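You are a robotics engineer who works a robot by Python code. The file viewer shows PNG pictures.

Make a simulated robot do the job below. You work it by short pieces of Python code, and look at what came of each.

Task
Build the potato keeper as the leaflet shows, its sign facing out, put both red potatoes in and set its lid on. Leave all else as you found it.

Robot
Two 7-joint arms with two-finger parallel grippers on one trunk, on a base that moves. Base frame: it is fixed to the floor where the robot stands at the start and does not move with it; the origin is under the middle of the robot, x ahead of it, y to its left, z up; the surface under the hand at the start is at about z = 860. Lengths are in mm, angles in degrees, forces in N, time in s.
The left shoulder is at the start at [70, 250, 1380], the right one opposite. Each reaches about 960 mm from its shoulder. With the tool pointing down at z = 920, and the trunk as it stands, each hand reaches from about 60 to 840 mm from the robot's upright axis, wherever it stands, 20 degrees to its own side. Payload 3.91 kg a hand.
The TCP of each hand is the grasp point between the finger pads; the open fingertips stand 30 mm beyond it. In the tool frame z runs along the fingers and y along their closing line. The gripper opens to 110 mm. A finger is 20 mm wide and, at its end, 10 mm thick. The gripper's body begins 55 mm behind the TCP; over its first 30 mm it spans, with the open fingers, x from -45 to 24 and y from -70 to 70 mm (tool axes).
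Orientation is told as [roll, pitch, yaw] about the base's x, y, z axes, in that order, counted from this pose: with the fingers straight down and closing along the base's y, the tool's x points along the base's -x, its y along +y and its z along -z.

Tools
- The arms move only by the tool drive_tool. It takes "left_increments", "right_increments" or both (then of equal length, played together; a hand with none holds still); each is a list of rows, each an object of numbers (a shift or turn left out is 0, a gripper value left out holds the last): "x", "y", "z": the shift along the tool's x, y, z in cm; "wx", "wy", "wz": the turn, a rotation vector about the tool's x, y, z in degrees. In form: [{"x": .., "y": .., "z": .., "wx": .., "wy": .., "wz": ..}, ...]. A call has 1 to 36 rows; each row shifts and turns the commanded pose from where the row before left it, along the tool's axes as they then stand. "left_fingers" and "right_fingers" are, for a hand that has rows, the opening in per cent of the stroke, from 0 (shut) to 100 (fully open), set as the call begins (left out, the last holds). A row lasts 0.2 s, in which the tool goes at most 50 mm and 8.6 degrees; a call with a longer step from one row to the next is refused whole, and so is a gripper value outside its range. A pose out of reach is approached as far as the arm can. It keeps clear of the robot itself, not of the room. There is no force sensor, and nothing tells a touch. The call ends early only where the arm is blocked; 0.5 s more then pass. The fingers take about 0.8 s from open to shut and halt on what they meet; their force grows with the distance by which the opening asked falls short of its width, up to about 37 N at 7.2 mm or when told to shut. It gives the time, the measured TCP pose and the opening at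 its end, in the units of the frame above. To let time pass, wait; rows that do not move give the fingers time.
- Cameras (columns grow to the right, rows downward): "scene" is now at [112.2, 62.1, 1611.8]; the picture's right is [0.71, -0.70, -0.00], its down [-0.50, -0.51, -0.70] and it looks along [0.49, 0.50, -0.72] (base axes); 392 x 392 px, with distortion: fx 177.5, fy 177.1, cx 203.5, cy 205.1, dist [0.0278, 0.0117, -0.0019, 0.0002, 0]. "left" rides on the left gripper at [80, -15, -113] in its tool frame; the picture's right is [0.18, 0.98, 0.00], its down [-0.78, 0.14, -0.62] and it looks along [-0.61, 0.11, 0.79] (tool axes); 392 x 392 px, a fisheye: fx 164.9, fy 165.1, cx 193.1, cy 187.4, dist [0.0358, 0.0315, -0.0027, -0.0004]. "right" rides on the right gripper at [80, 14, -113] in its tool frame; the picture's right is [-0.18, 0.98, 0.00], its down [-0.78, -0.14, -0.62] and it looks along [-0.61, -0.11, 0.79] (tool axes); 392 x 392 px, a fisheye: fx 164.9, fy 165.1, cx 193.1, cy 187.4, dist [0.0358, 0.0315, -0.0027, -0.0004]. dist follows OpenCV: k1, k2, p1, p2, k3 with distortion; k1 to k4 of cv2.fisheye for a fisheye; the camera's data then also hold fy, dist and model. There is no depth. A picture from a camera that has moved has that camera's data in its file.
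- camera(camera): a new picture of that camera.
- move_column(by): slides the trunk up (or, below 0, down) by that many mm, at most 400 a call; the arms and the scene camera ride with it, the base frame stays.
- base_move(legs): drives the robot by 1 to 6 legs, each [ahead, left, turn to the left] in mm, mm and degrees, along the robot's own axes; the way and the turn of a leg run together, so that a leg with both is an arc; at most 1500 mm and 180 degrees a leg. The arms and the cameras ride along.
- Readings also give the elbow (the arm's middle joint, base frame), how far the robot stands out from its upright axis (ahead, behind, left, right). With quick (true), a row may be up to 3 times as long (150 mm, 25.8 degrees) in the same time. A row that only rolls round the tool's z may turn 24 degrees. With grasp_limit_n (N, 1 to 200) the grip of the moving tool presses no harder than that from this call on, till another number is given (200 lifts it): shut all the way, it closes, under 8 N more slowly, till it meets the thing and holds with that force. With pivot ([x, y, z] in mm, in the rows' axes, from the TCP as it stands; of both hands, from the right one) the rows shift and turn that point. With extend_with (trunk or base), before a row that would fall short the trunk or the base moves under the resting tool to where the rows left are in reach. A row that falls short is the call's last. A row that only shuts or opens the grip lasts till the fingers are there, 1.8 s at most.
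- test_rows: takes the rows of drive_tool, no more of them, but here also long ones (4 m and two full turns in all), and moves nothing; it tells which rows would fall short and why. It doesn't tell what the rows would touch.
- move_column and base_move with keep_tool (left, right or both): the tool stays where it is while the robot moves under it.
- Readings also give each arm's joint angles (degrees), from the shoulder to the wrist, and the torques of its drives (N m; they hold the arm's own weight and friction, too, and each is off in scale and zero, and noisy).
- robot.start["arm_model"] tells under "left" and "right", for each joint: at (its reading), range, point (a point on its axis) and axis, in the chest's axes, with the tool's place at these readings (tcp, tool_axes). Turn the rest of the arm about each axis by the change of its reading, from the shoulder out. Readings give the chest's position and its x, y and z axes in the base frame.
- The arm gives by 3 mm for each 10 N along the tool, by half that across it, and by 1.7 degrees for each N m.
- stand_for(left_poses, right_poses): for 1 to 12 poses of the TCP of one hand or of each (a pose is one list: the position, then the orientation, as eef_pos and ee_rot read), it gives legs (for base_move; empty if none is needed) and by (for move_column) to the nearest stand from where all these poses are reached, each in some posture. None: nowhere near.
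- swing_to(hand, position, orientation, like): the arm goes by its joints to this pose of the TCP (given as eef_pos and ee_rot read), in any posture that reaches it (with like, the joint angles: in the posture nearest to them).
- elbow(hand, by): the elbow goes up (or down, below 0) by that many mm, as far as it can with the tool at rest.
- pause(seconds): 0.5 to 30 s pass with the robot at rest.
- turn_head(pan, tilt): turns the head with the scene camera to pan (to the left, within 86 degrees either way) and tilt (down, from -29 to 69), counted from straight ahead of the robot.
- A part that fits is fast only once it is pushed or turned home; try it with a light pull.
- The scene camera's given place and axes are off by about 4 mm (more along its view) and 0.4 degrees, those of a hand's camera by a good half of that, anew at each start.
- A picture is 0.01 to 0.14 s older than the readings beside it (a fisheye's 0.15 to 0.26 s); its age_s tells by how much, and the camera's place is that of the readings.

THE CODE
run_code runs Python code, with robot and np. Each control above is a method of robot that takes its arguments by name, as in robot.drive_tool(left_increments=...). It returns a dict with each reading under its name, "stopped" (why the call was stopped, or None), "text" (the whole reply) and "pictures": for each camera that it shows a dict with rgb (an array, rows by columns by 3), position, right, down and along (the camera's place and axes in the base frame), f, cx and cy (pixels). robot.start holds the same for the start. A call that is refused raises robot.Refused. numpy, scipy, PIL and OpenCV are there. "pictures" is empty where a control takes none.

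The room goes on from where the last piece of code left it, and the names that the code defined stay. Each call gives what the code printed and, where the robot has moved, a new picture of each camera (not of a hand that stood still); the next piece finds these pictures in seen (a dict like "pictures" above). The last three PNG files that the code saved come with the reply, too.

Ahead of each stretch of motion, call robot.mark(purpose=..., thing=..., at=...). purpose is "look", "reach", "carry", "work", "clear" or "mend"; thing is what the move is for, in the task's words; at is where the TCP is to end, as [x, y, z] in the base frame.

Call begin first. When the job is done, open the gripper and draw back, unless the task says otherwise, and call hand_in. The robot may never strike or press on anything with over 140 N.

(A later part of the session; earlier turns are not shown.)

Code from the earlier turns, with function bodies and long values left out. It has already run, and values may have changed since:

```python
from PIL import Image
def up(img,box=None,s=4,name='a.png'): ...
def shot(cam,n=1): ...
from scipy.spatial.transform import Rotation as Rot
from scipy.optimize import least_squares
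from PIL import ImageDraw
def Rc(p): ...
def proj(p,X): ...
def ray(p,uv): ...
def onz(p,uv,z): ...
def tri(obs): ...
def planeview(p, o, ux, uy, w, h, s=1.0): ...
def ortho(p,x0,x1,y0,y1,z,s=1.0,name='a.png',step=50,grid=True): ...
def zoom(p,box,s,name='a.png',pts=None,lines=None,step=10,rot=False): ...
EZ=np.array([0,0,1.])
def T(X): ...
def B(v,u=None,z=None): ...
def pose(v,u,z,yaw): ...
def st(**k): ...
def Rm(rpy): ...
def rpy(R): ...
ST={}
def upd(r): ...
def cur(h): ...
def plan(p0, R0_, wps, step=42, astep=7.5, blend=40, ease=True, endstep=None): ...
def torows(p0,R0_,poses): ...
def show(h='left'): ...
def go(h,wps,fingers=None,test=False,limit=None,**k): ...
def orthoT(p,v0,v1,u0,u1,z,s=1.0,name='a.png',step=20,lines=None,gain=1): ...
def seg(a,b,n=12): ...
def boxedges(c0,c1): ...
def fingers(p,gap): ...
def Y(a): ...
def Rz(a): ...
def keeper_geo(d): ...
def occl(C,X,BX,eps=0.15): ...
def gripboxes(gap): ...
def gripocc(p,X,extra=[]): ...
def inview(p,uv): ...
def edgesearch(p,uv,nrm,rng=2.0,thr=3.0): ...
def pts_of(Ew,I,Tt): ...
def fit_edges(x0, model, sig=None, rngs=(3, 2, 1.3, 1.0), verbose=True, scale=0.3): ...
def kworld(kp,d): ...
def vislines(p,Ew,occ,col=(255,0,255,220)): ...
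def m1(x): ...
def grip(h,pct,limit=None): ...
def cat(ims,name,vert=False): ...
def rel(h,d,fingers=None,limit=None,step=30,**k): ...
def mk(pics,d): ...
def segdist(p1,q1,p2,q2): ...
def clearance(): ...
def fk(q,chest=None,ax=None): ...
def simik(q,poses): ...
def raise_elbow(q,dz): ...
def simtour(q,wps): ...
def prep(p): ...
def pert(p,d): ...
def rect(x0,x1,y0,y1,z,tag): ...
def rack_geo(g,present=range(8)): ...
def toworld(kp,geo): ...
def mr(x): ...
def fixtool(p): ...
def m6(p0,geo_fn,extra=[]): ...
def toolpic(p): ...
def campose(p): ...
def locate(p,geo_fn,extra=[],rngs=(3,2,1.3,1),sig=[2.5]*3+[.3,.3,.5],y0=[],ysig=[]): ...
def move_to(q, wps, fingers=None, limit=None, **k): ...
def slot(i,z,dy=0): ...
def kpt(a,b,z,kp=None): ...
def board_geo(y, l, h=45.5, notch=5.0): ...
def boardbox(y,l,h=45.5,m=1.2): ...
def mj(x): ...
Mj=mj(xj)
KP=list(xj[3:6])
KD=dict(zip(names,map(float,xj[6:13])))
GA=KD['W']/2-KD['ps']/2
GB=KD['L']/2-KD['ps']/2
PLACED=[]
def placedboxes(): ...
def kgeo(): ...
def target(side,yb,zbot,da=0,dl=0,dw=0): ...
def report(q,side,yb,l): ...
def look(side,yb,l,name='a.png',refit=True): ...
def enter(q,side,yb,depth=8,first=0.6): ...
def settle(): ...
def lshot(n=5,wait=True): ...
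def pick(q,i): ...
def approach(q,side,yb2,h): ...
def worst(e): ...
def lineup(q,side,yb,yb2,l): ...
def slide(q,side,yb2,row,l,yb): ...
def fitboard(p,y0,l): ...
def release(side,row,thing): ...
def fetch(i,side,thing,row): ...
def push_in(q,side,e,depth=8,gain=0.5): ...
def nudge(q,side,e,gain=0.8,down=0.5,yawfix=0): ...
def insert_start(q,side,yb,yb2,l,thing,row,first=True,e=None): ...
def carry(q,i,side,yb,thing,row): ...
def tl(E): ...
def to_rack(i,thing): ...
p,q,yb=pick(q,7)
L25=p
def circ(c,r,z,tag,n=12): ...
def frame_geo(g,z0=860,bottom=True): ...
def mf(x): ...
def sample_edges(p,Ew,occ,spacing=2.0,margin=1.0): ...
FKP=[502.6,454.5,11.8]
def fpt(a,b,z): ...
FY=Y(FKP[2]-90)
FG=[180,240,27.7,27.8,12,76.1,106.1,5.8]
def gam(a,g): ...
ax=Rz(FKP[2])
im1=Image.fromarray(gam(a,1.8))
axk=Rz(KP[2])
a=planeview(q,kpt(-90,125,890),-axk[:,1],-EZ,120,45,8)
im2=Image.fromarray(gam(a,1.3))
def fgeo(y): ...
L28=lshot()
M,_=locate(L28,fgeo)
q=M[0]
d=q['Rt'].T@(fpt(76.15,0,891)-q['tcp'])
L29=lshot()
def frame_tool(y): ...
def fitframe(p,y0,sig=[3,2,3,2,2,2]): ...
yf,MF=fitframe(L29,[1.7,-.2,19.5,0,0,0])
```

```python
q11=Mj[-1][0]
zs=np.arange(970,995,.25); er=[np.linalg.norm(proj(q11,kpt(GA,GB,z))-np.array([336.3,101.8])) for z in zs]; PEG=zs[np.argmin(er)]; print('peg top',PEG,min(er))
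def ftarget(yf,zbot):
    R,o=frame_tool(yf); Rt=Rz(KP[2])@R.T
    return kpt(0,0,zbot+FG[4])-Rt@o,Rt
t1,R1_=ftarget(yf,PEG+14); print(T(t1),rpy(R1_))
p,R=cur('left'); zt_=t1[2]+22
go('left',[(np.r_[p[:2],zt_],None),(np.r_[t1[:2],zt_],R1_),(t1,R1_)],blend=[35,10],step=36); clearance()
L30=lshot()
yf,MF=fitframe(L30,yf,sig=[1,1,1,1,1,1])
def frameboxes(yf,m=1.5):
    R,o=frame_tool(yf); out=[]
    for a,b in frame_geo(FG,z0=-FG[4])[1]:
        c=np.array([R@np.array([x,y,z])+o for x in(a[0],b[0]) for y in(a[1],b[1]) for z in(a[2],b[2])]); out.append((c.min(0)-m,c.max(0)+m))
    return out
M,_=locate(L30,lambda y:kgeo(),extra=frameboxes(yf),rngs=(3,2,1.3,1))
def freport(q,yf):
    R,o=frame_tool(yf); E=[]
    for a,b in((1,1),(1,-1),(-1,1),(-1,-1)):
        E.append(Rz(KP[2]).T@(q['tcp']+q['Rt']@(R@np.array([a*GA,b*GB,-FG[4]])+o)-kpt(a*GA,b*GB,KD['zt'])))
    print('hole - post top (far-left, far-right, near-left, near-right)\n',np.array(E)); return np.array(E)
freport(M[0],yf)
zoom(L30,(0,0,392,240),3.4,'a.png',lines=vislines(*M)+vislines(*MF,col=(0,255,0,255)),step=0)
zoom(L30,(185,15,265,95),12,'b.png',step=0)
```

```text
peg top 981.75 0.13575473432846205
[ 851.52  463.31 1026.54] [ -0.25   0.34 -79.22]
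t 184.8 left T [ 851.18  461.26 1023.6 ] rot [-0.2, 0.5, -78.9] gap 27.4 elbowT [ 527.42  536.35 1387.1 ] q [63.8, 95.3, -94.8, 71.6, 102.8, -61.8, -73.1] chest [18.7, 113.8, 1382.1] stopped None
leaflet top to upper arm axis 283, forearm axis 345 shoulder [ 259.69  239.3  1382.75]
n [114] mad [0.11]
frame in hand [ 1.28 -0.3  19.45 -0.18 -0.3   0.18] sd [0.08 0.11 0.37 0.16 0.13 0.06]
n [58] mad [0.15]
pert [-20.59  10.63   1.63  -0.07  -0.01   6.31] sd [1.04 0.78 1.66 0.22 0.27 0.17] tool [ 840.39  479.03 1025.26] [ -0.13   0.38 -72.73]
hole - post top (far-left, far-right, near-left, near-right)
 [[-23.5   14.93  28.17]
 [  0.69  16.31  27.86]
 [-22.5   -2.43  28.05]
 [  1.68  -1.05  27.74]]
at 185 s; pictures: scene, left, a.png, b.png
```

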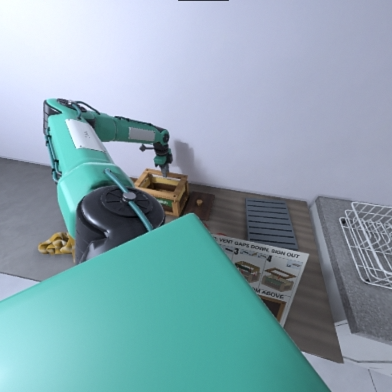

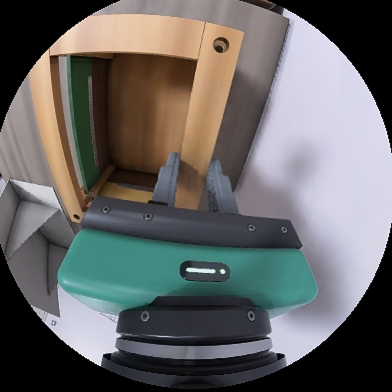

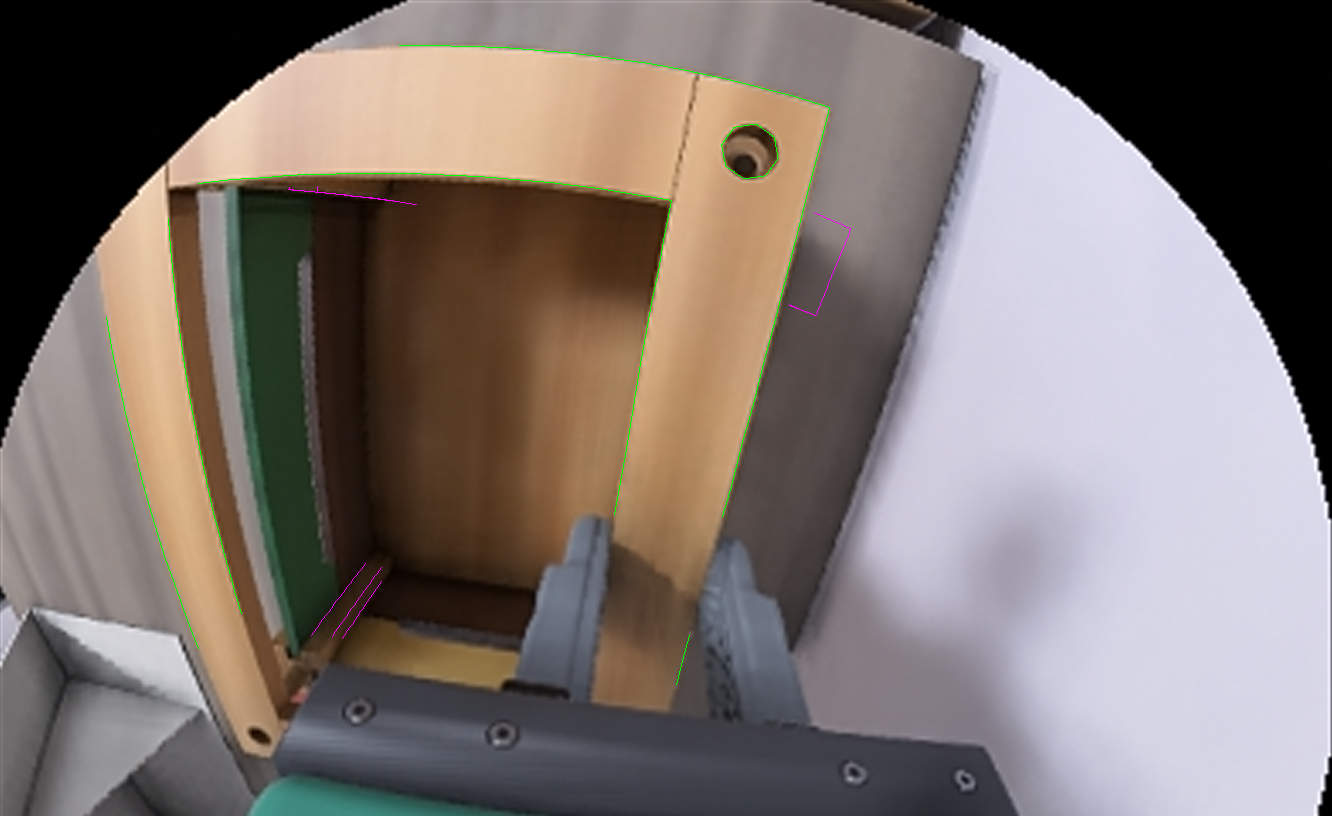

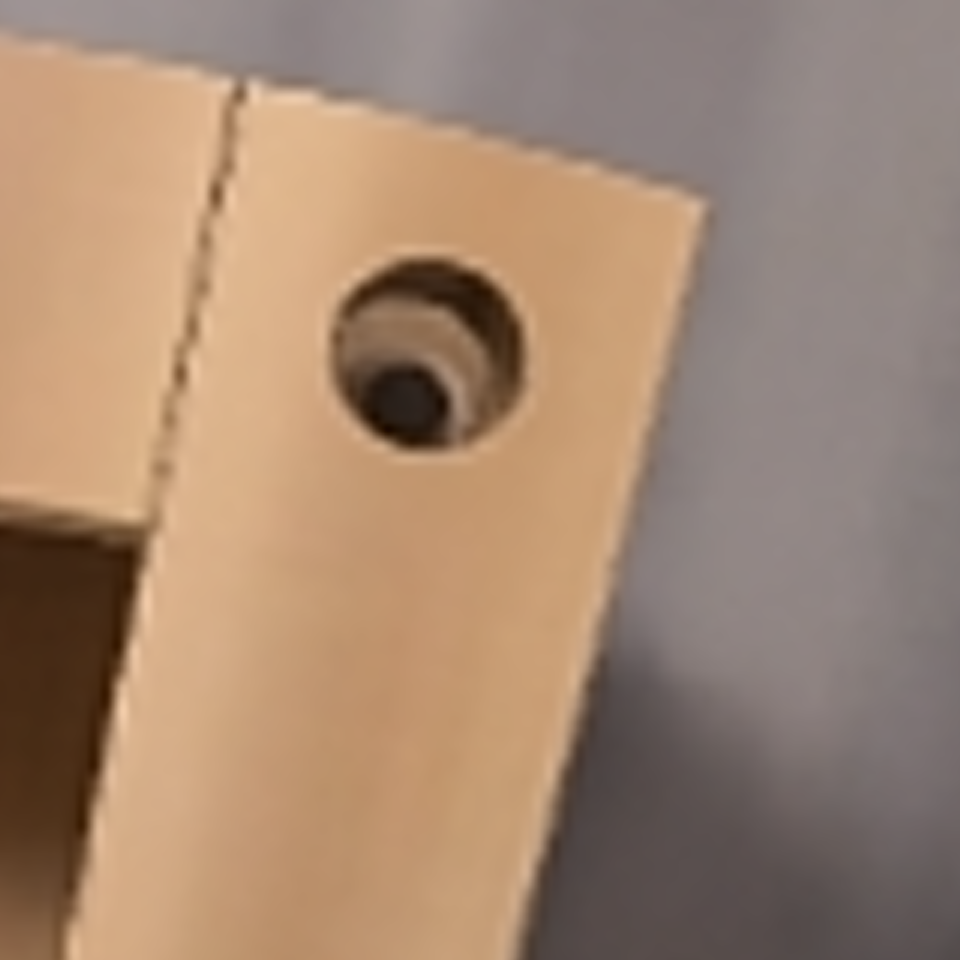

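```python
# priors must stay quadratic: wrap the data residuals instead
def fit_edges(x0,model,sig=None,rngs=(3,2,1.3,1.0),verbose=True,scale=0.3):
    x=np.array(x0,float); x00=x.copy()
    for rng in rngs:
        obs=[]
        for p,Ew,occ in model(x):
            I,Tt=sample_edges(p,Ew,occ)
            if len(I)==0: obs.append(None); continue
            X,D=pts_of(Ew,I,Tt); uv=proj(p,X); tg=proj(p,X+D*.1)-uv; tg/=np.linalg.norm(tg,axis=1)[:,None]; n=np.stack([-tg[:,1],tg[:,0]],1)
            off,w=edgesearch(p,uv,n,rng); ok=~np.isnan(off)
            obs.append((I[ok],Tt[ok],(uv+n*np.nan_to_num(off)[:,None])[ok],n[ok],w[ok]))
        c=scale*max(1,rng/1.5)
        def res(x,raw=False):
            R=[]
            for (p,Ew,occ),o in zip(model(x),obs):
                if o is None: continue
                X,_=pts_of(Ew,o[0],o[1]); r=((proj(p,X)-o[2])*o[3]).sum(1)
                R.append(r if raw else o[4]*np.sign(r)*c*np.sqrt(np.log1p((r/c)**2)))
            if raw: return R
            if sig is not None: R.append((x-x00)/np.array(sig)*scale)
            return np.concatenate(R)
        s=least_squares(res,x); x=s.x
    sd=np.sqrt(np.diag(np.linalg.pinv(s.jac.T@s.jac)))*scale
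    if verbose: print('n',[len(r) for r in res(x,True)],'mad',[round(float(np.median(np.abs(r))),2) for r in res(x,True)])
    return x,sd,obs
PLACED=[a for a in PLACED if a!=('far',1)]
M25,_=locate(L25,lambda y:kgeo(),extra=boardbox(yb,195),sig=[1.5]*3+[.12,.12,.2]); q25=M25[0]
PLACED.append(('far',1))
zoom(L25,(40,0,310,225),5,'a.png',step=10)
zoom(gam(L30['rgb'],1.5),(40,0,310,225),5,'b.png',step=10)
```

```text
n [195] mad [0.19]
pert [ 0.67 -0.15  2.6   0.14  0.13 -0.  ] sd [0.34 0.3  0.23 0.09 0.1  0.03] tool [ 850.64  464.44 1034.6 ] [  0.09   0.02 -79.54]
at 185 s; pictures: a.png, b.png
```

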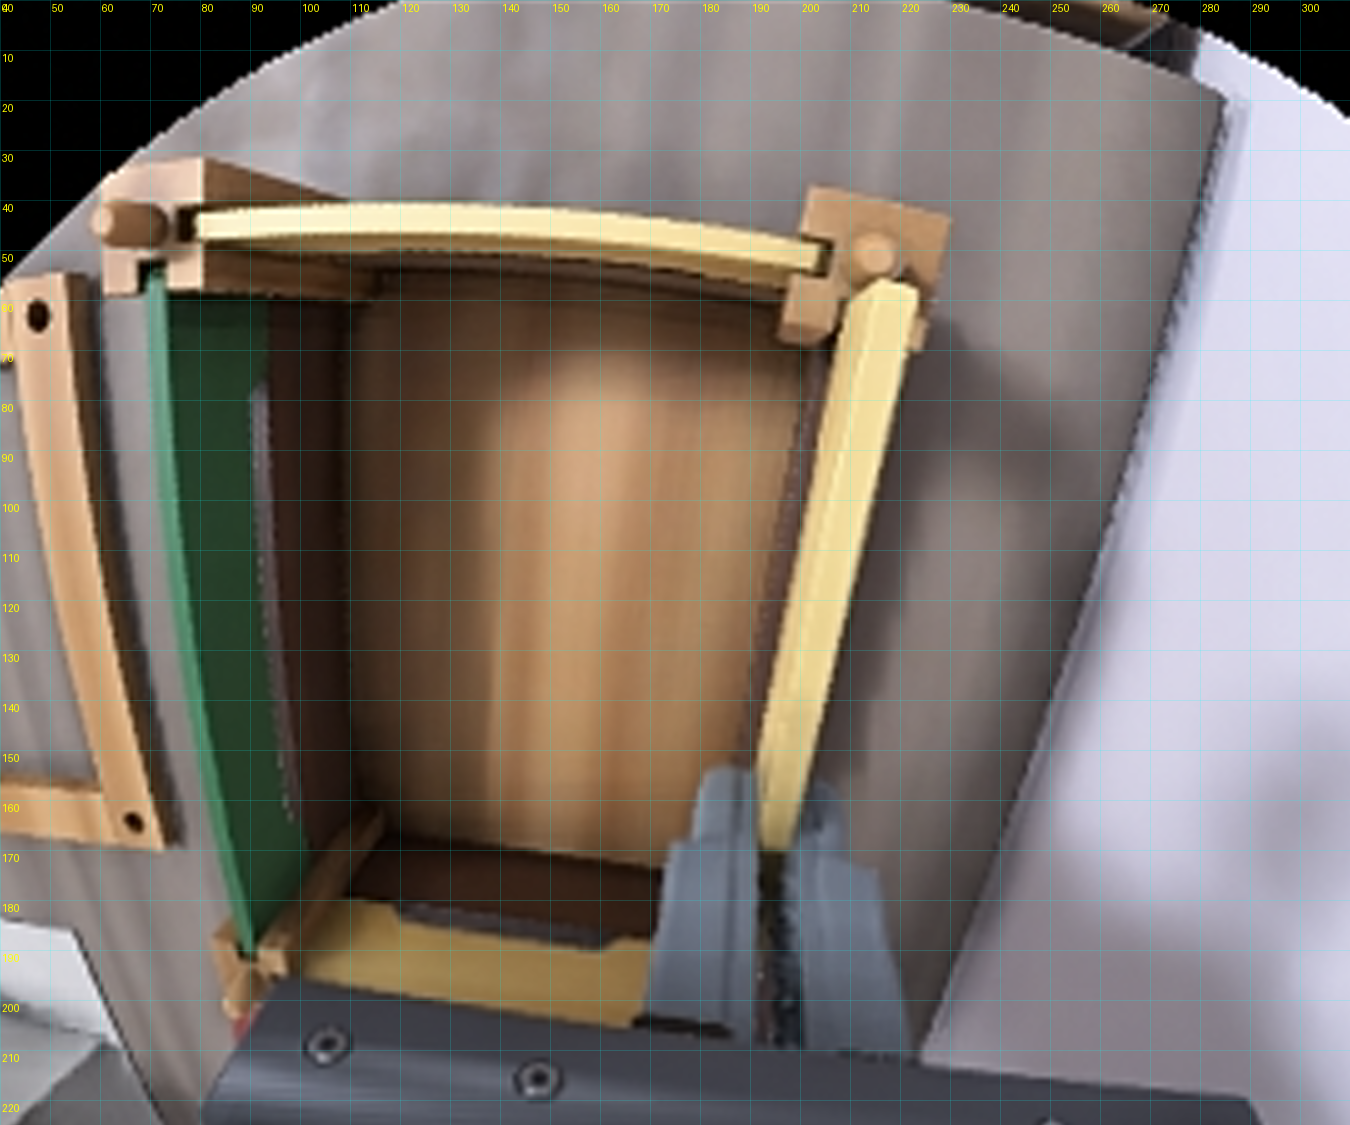

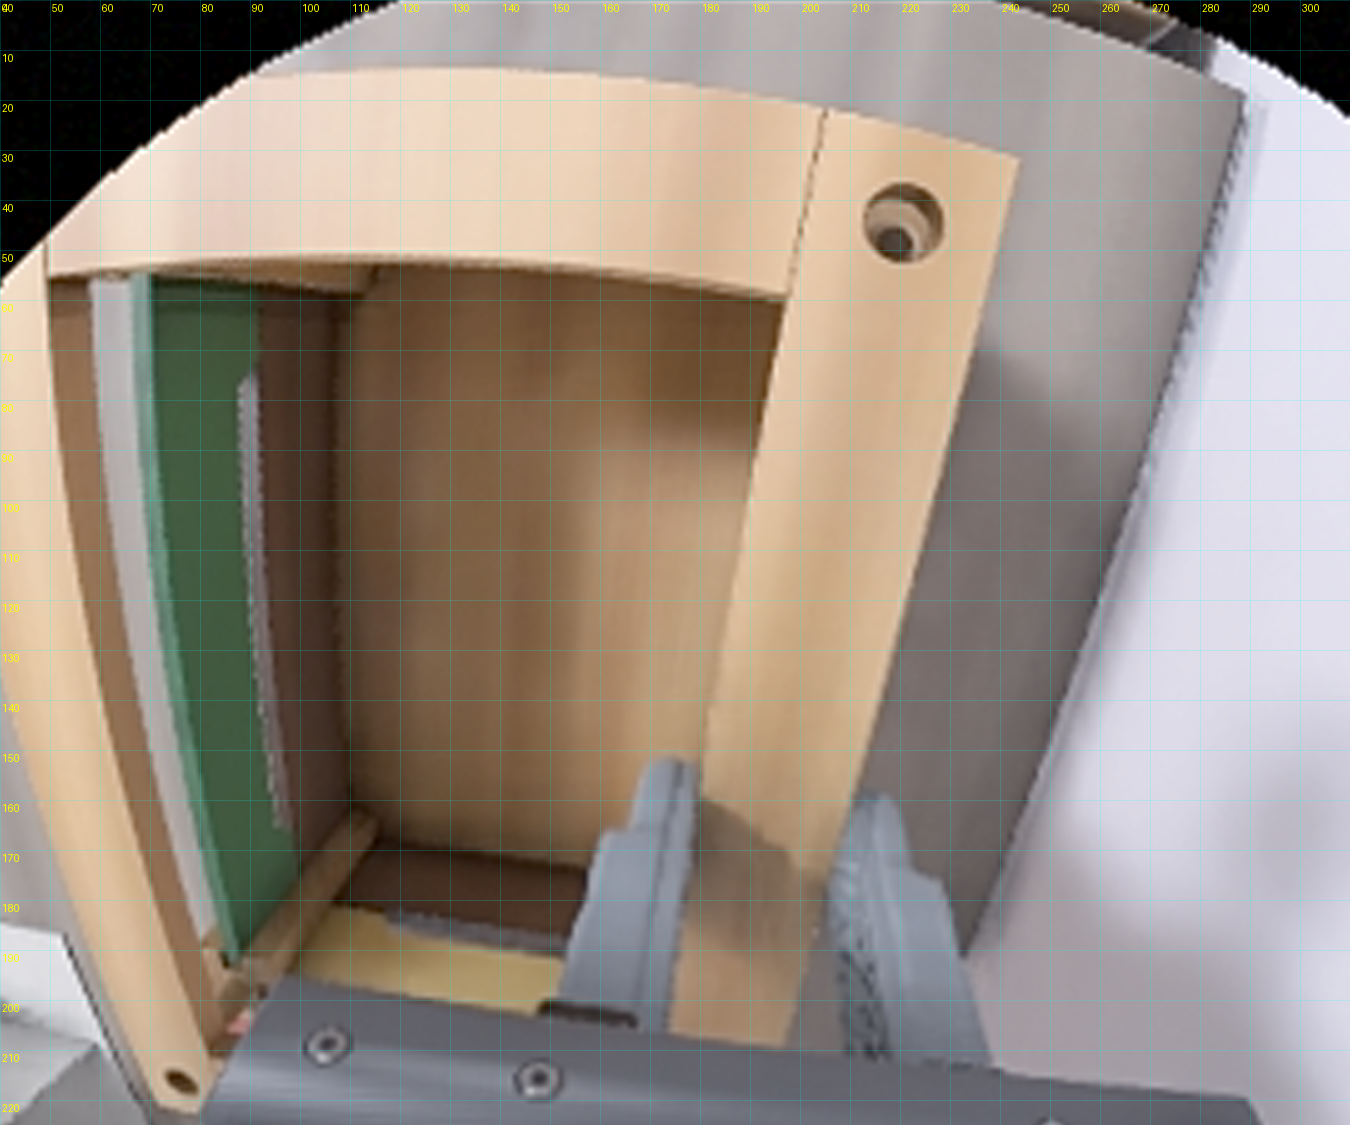

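```python
segs=[((284.3,22),(235,185),859),((242,3.2),(282,18),859),((69.7,62),(85.5,176),965),((73,62),(87,174),965),((90,82),(95.5,155),927),((120,166.7),(165,172),875),((122,184.3),(158,190),928)]
TPL=[]
for a,b,z in segs:
    A,Bq=onz(q25,[a,b],z); n=np.cross(Bq-A,EZ); n/=np.linalg.norm(n)
    x,sd,_=fit_edges([0,0],lambda x:[(q25,[(A+n*x[0],Bq+n*x[1],'t')],lambda X:np.zeros(len(X),bool))],sig=[3,3],rngs=(1.6,1.2,1),verbose=False)
    TPL.append((A+n*x[0],Bq+n*x[1],'t')); print(x,T(TPL[-1][0]),T(TPL[-1][1]))
def tgeo(y):
    Ew,oc=kgeo(); return [e for e in Ew if e[2]=='vert']+TPL,lambda C,X:oc(C,X+ (C-X)/np.linalg.norm(C-X,axis=1)[:,None]*6)
def flook(p,yf):
    yf,MF=fitframe(p,yf,sig=[1,1,1,1,1,1])
    M,_=locate(p,tgeo,extra=frameboxes(yf),rngs=(4,2.5,1.5,1),sig=[2]*3+[.15,.15,.25]); E=freport(M[0],yf)
    pg=[(proj(M[0],seg(a,b,2)),(0,200,255,255)) for a,b,t in circ(kpt(GA,GB,0)[:2],2.8,PEG,'p')]
    zoom(p,(0,0,392,240),3.4,'a.png',lines=vislines(*M)+vislines(*MF,col=(0,255,0,255)),step=0)
    zoom(p,(200,25,240,65),20,'b.png',step=0,lines=pg)
    return M[0],yf,E
q,yf,E=flook(L30,yf)
```

```text
[-1.16  2.48] [962.07 669.2  859.  ] [963.88 343.64 859.  ]
[ 0.11 -0.98] [888.76 674.3  859.  ] [955.48 674.89 859.  ]
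[0.6  1.23] [697.48 554.9  965.  ] [695.01 399.06 965.  ]
[-0.22 -0.52] [702.84 554.57 965.  ] [700.5  403.23 965.  ]
[-0.29 -1.18] [701.   528.31 927.  ] [698.46 414.76 927.  ]
[-1.23  1.36] [717.28 363.59 875.  ] [811.18 361.76 875.  ]
[ 0.59 -0.06] [740.54 360.94 928.  ] [806.23 359.61 928.  ]
n [114] mad [0.11]
frame in hand [ 1.28 -0.3  19.48 -0.17 -0.29  0.18] sd [0.07 0.1  0.34 0.14 0.12 0.05]
n [186] mad [0.15]
pert [ 0.86  0.33  2.38 -0.09  0.05  0.09] sd [0.5  0.33 0.14 0.06 0.09 0.05] tool [ 850.6   462.69 1026.01] [ -0.2    0.37 -78.95]
hole - post top (far-left, far-right, near-left, near-right)
 [[-1.46 -0.55 28.88]
 [-0.27 -0.54 28.58]
 [-1.46 -1.4  28.96]
 [-0.27 -1.39 28.65]]
at 185 s; pictures: a.png, b.png
```

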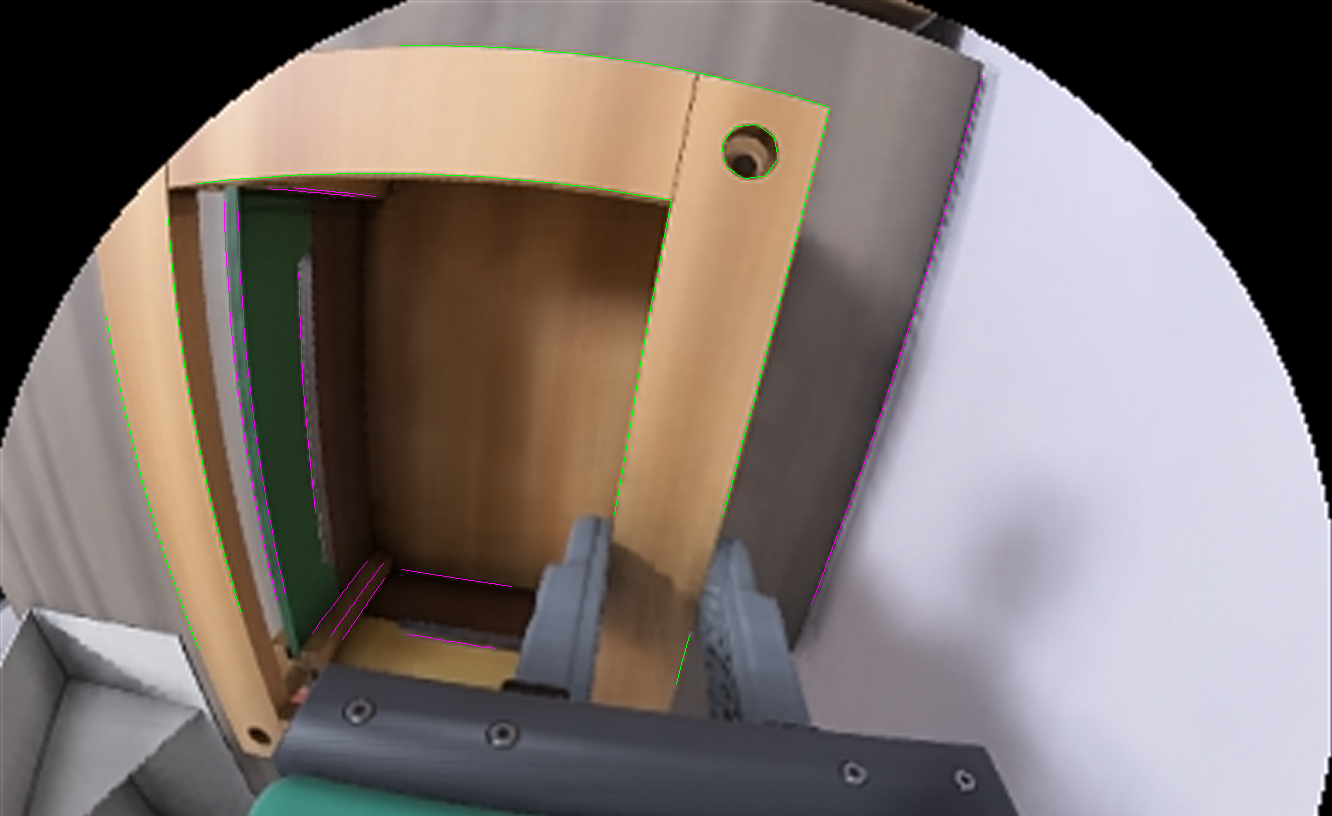

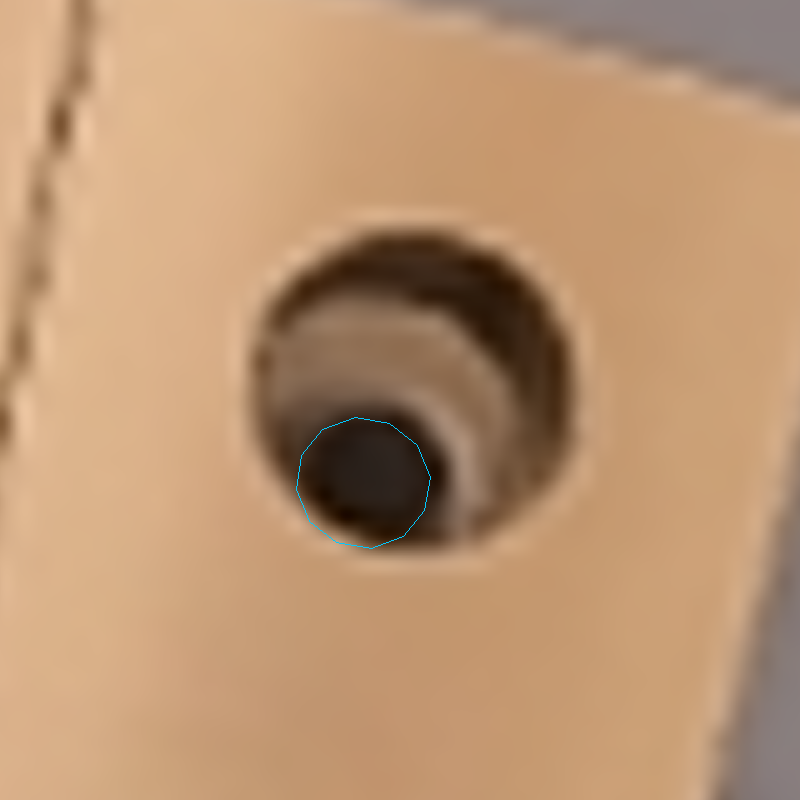

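```python
t1,R1_=ftarget(yf,PEG+2); R1_=Rz(-0.25)@q['Rt']; Rf,of=frame_tool(yf); t1=kpt(0,0,PEG+2+FG[4])-R1_@of
upd(robot.drive_tool(left_increments=torows(q['tcp'],q['Rt'],[(t1+[0,0,6],R1_),(t1+[0,0,2],R1_),(t1,R1_)]))); show()
L31=lshot(); q,yf,E=flook(L31,yf); print(ST['left_joint torques'])
```

```text
t 186.2 left T [ 852.97  463.55 1014.2 ] rot [-0.5, 0.3, -79.4] gap 27.4 elbowT [ 536.15  533.08 1384.3 ] q [63.1, 94.2, -95.6, 69.7, 104.3, -61.0, -74.8] chest [18.6, 113.8, 1382.1] stopped None
n [114] mad [0.11]
frame in hand [ 1.27 -0.31 19.38 -0.22 -0.33  0.18] sd [0.07 0.1  0.33 0.14 0.12 0.05]
n [167] mad [0.21]
pert [ 0.9   1.67  0.71 -0.05  0.15 -0.05] sd [0.54 0.3  0.15 0.06 0.1  0.06] tool [ 853.51  464.05 1015.2 ] [ -0.63   0.26 -79.44]
hole - post top (far-left, far-right, near-left, near-right)
 [[ 2.12  0.78 17.89]
 [ 1.51  0.78 18.16]
 [ 2.12  1.22 18.97]
 [ 1.51  1.22 19.24]]
[6.87, 13.41, 8.05, -1.73, -0.02, -0.12, 0.09]
at 187 s; pictures: scene, left, a.png, b.png
```

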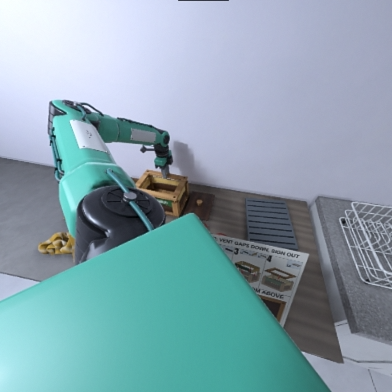

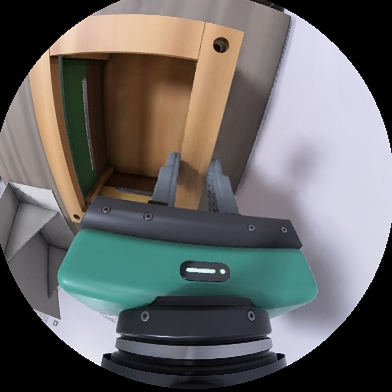

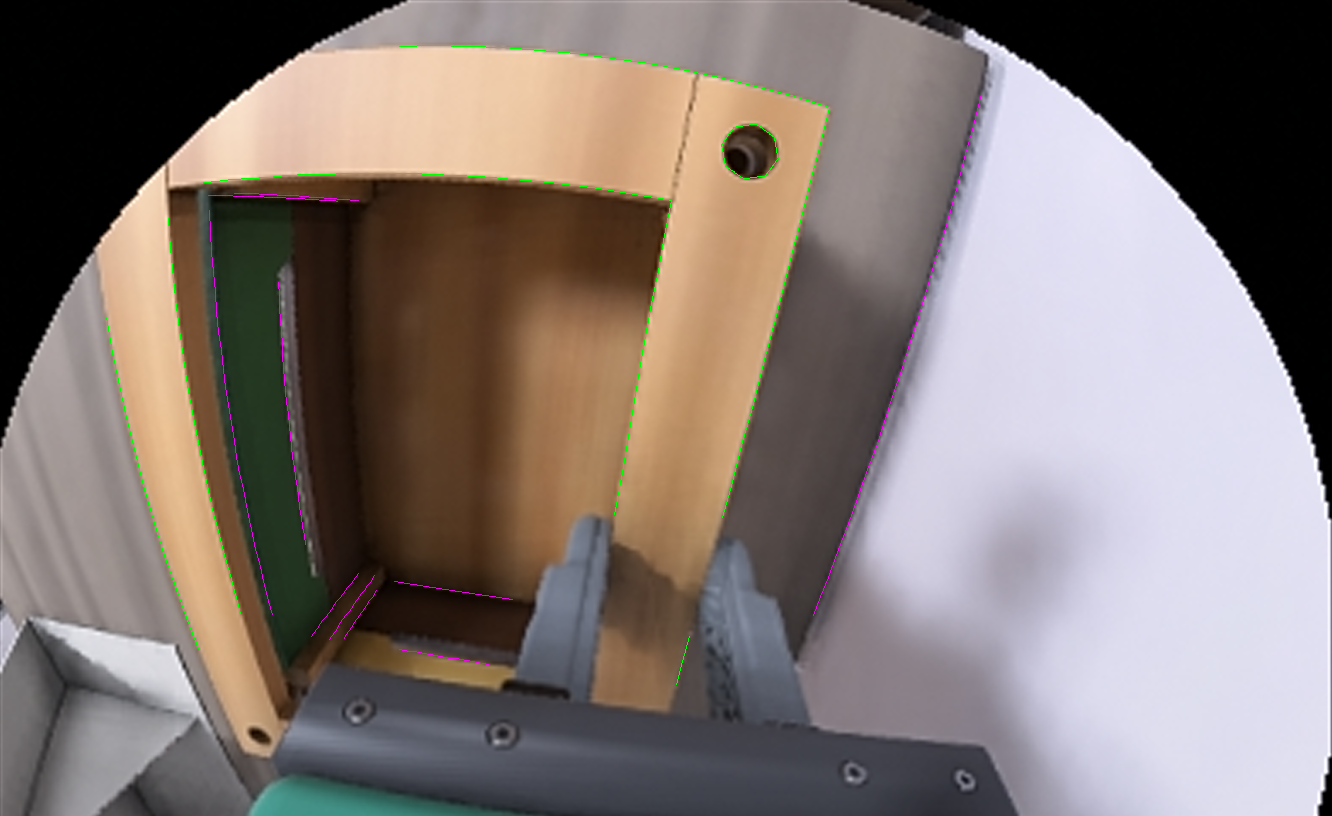

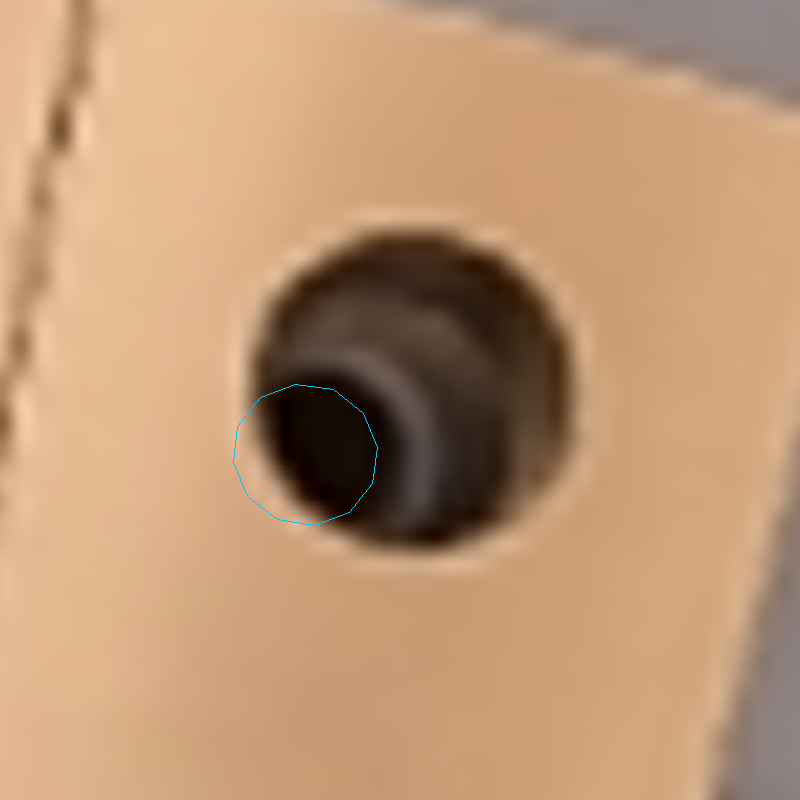

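```python
robot.mark(purpose="work", thing="top frame", at=list(kpt(GA,0,997)))
c=Rz(KP[2])@np.array([-1.3,-.6,0])
upd(robot.drive_tool(left_increments=torows(q['tcp'],q['Rt'],[(q['tcp']+c+[0,0,-z],q['Rt']) for z in(1,4,7.5,10.5)]))); show()
L32=lshot(); q,yf2,E=flook(L32,yf); print(ST['left_joint torques'])
```

```text
t 187.8 left T [ 852.63  461.37 1005.  ] rot [-0.6, 0.3, -79.3] gap 27.4 elbowT [ 538.44  529.25 1379.2 ] q [62.3, 93.4, -96.3, 69.3, 105.0, -59.6, -74.9] chest [18.9, 113.8, 1382.1] stopped None
n [114] mad [0.11]
frame in hand [ 1.31 -0.24 19.45 -0.14 -0.39  0.14] sd [0.07 0.1  0.34 0.14 0.12 0.05]
n [123] mad [0.2]
pert [ 2.45  0.49  0.18 -0.05  0.07  0.09] sd [0.56 0.31 0.18 0.07 0.11 0.07] tool [ 852.35  462.97 1004.92] [ -0.68   0.35 -79.4 ]
hole - post top (far-left, far-right, near-left, near-right)
 [[ 0.85 -0.23  7.59]
 [ 0.52 -0.23  7.75]
 [ 0.86  0.    9.03]
 [ 0.52  0.01  9.19]]
[6.73, 13.4, 8.84, -1.72, 0.04, -0.13, -0.03]
at 188 s; pictures: scene, left, a.png, b.png
```

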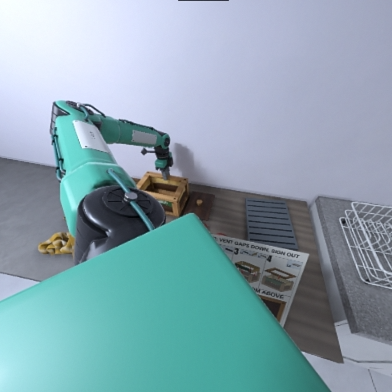

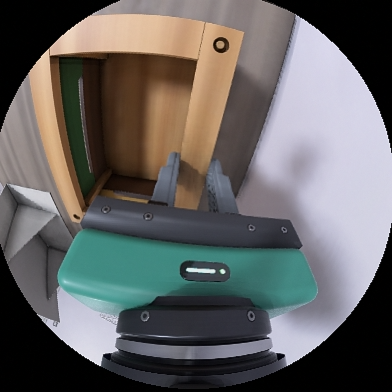

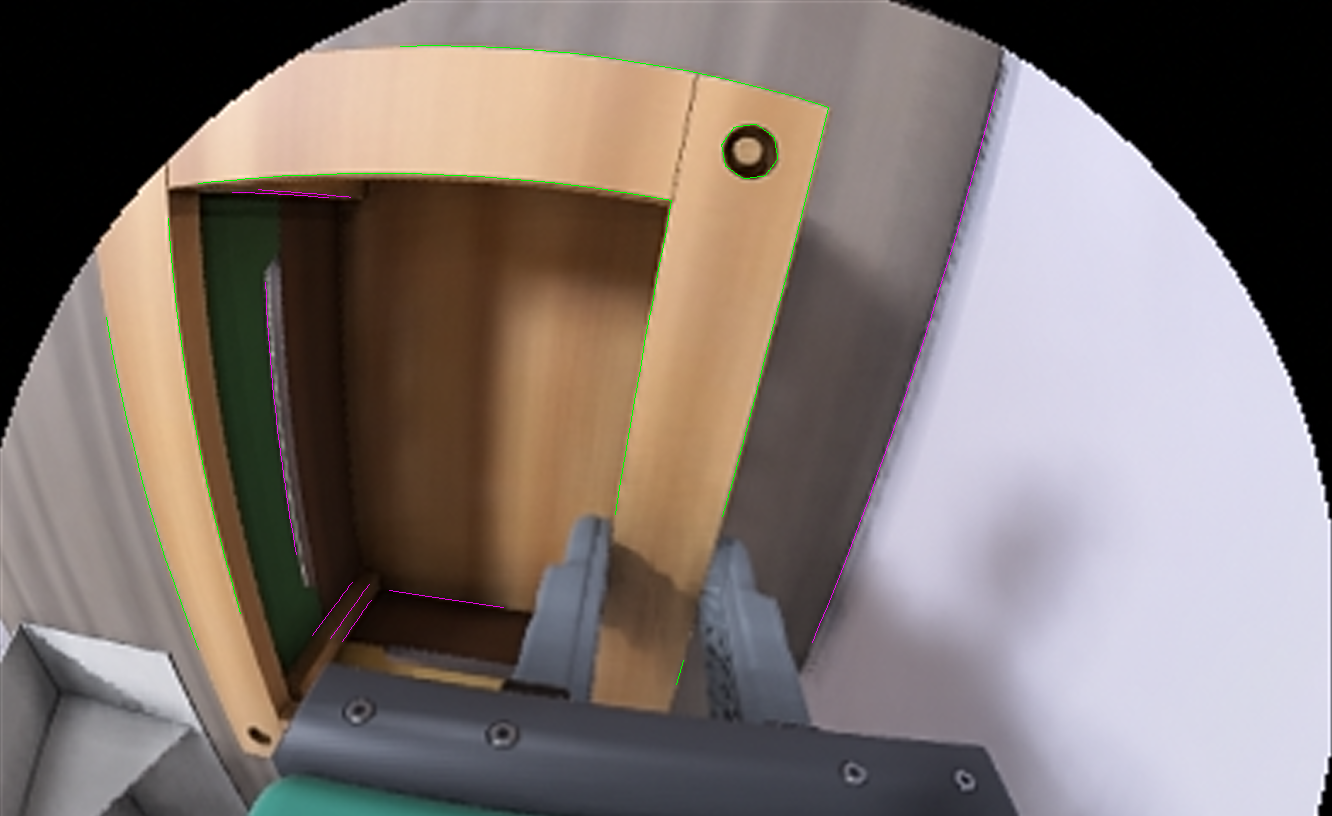

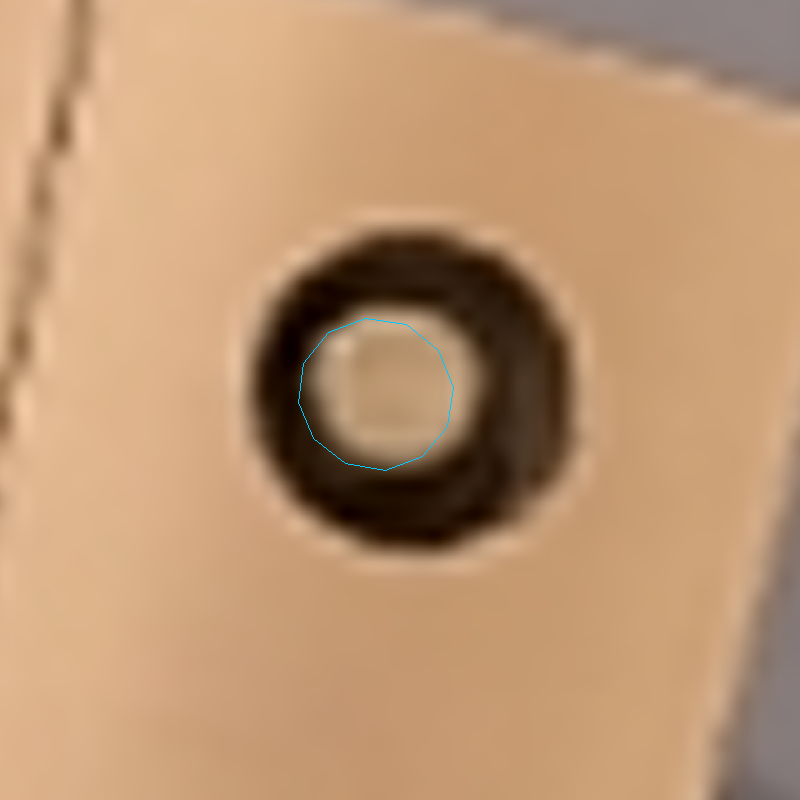

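```python
Rn=Rm([0.1,0.35,rpy(q['Rt'])[2]])
upd(robot.drive_tool(left_increments=torows(q['tcp'],q['Rt'],[(q['tcp']+[0,0,-z],Rn) for z in(3,6.5,9.5,12,13.5)]))); show()
L33=lshot(); q,yf2,E=flook(L33,yf); print(ST['left_joint torques'],ST['left_ee_rot'],T(ST['left_eef_pos']))
```

```text
t 189.5 left T [852.12 461.88 998.9 ] rot [0.1, 0.3, -79.3] gap 27.4 elbowT [ 539.82  525.92 1379.  ] q [61.5, 92.9, -96.8, 68.7, 105.6, -57.8, -75.1] chest [16.8, 113.0, 1381.4] stopped None
n [115] mad [0.1]
frame in hand [ 1.24 -0.33 19.25 -0.21 -0.54  0.15] sd [0.08 0.09 0.34 0.14 0.12 0.05]
n [113] mad [0.15]
pert [ 1.28  1.56  0.58 -0.06  0.07  0.01] sd [0.56 0.31 0.18 0.07 0.11 0.07] tool [852.3  463.15 998.45] [  0.1    0.25 -79.36]
hole - post top (far-left, far-right, near-left, near-right)
 [[ 1.09 -0.21  0.86]
 [ 0.85 -0.21  1.95]
 [ 1.09 -0.05  0.06]
 [ 0.86 -0.05  1.14]]
[2.84, 9.29, 3.26, 0.42, 0.28, -0.32, 0.08] [0.2, 0.3, -79.3] [852.12 461.88 998.9 ]
at 190 s; pictures: scene, left, a.png, b.png
```

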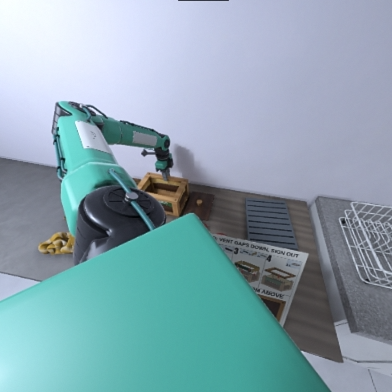

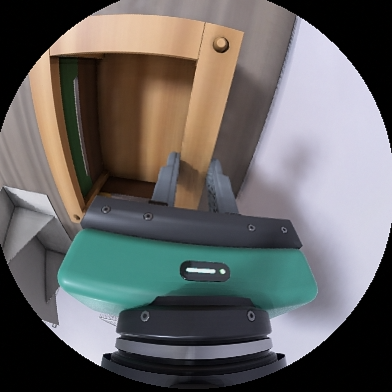

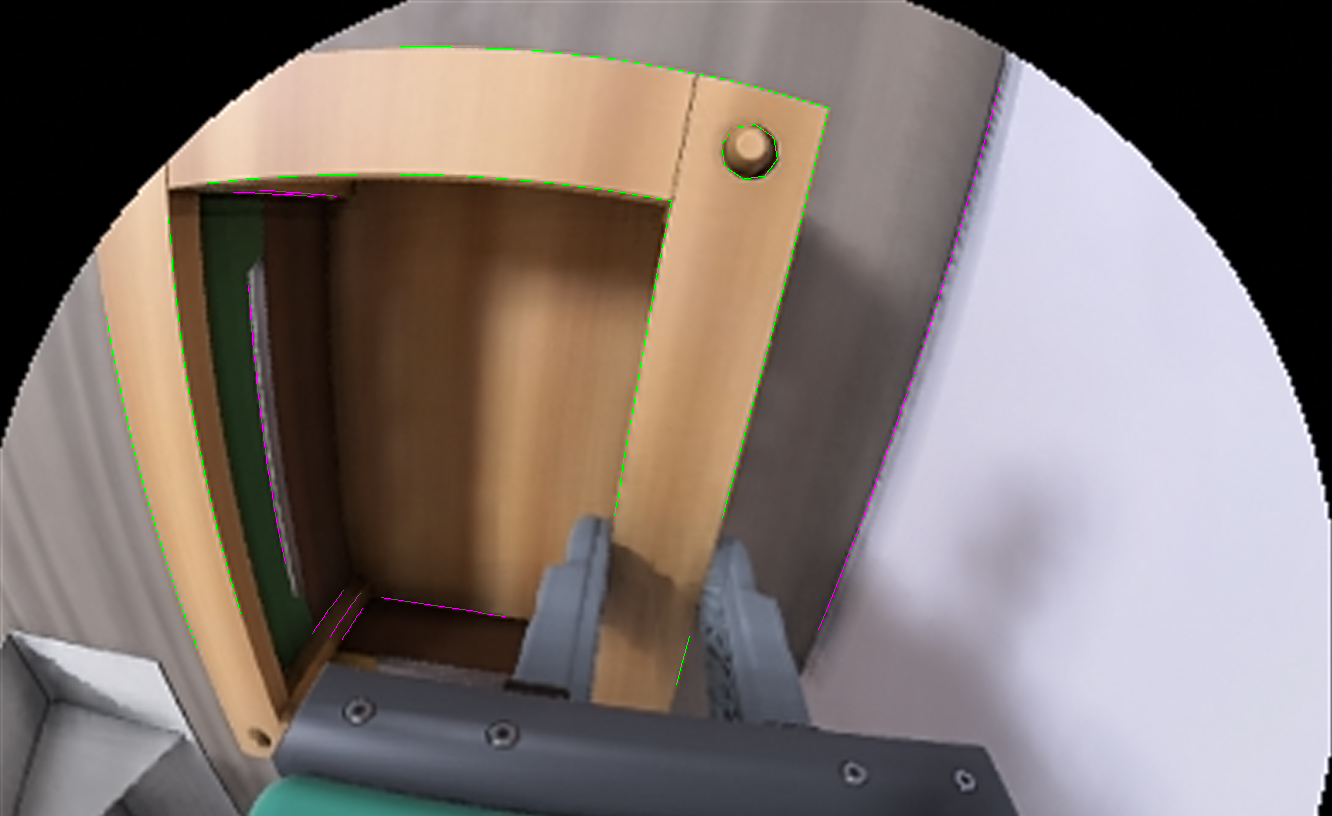

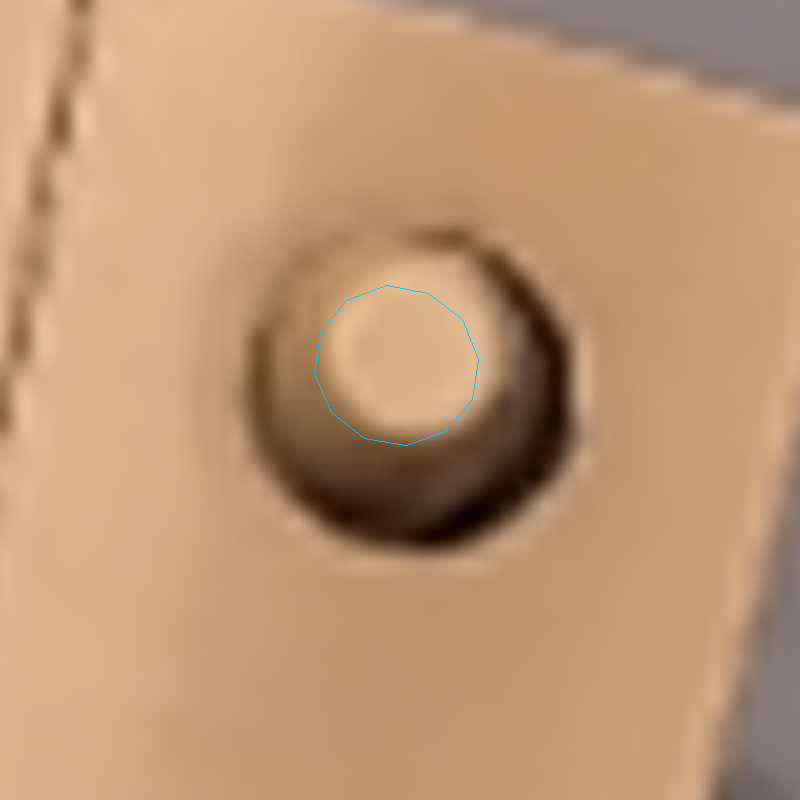

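```python
def fz(tau,tau0):
    t,Rt,pts,axs=fk(ST['left_joint angles']); J=np.cross(axs,(t-pts)/1000)[:4]
    d=np.array(tau)[:4]-np.array(tau0)[:4]; return J[:,2],d,float(J[:,2]@d/(J[:,2]@J[:,2]))
TAU0=[6.8,13.4,8.45,-1.72]
print(fz(ST['left_joint torques'],TAU0))
upd(robot.drive_tool(left_increments=[dict(z=0.3),dict(z=0.3)])); show()
L34=lshot(); q,yf2,E=flook(L34,yf); print(fz(ST['left_joint torques'],TAU0),ST['left_ee_rot'],T(ST['left_eef_pos']))
cat([zoom(a,(200,25,240,65),14,None,step=5) for a in(L33,L34)],'b.png')
```

```text
(array([ 0.27,  0.27,  0.29, -0.1 ]), array([-3.96, -4.11, -5.19,  2.14]), -16.195197073228144)
t 190.8 left T [851.93 461.92 998.8 ] rot [0.5, 0.2, -79.3] gap 27.5 elbowT [ 540.78  525.63 1378.  ] q [61.2, 92.6, -96.9, 68.4, 105.8, -57.3, -75.3] chest [14.8, 110.7, 1382.7] stopped None
n [115] mad [0.1]
frame in hand [ 1.26 -0.33 19.15  0.26 -0.54  0.18] sd [0.08 0.1  0.34 0.15 0.12 0.05]
n [115] mad [0.15]
pert [ 1.81  1.03  0.36 -0.02  0.07 -0.1 ] sd [0.56 0.31 0.17 0.07 0.11 0.07] tool [852.23 462.94 998.22] [  0.5    0.34 -79.37]
hole - post top (far-left, far-right, near-left, near-right)
 [[ 1.23 -0.36  0.89]
 [ 0.84 -0.35  1.64]
 [ 1.23 -0.08  0.25]
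 [ 0.84 -0.08  0.99]]
(array([ 0.27,  0.28,  0.29, -0.1 ]), array([-8.06, -7.39, -9.53,  2.68]), -29.78518261608503) [0.6, 0.2, -79.3] [851.91 461.82 998.7 ]
at 191 s; pictures: scene, a.png, b.png
```

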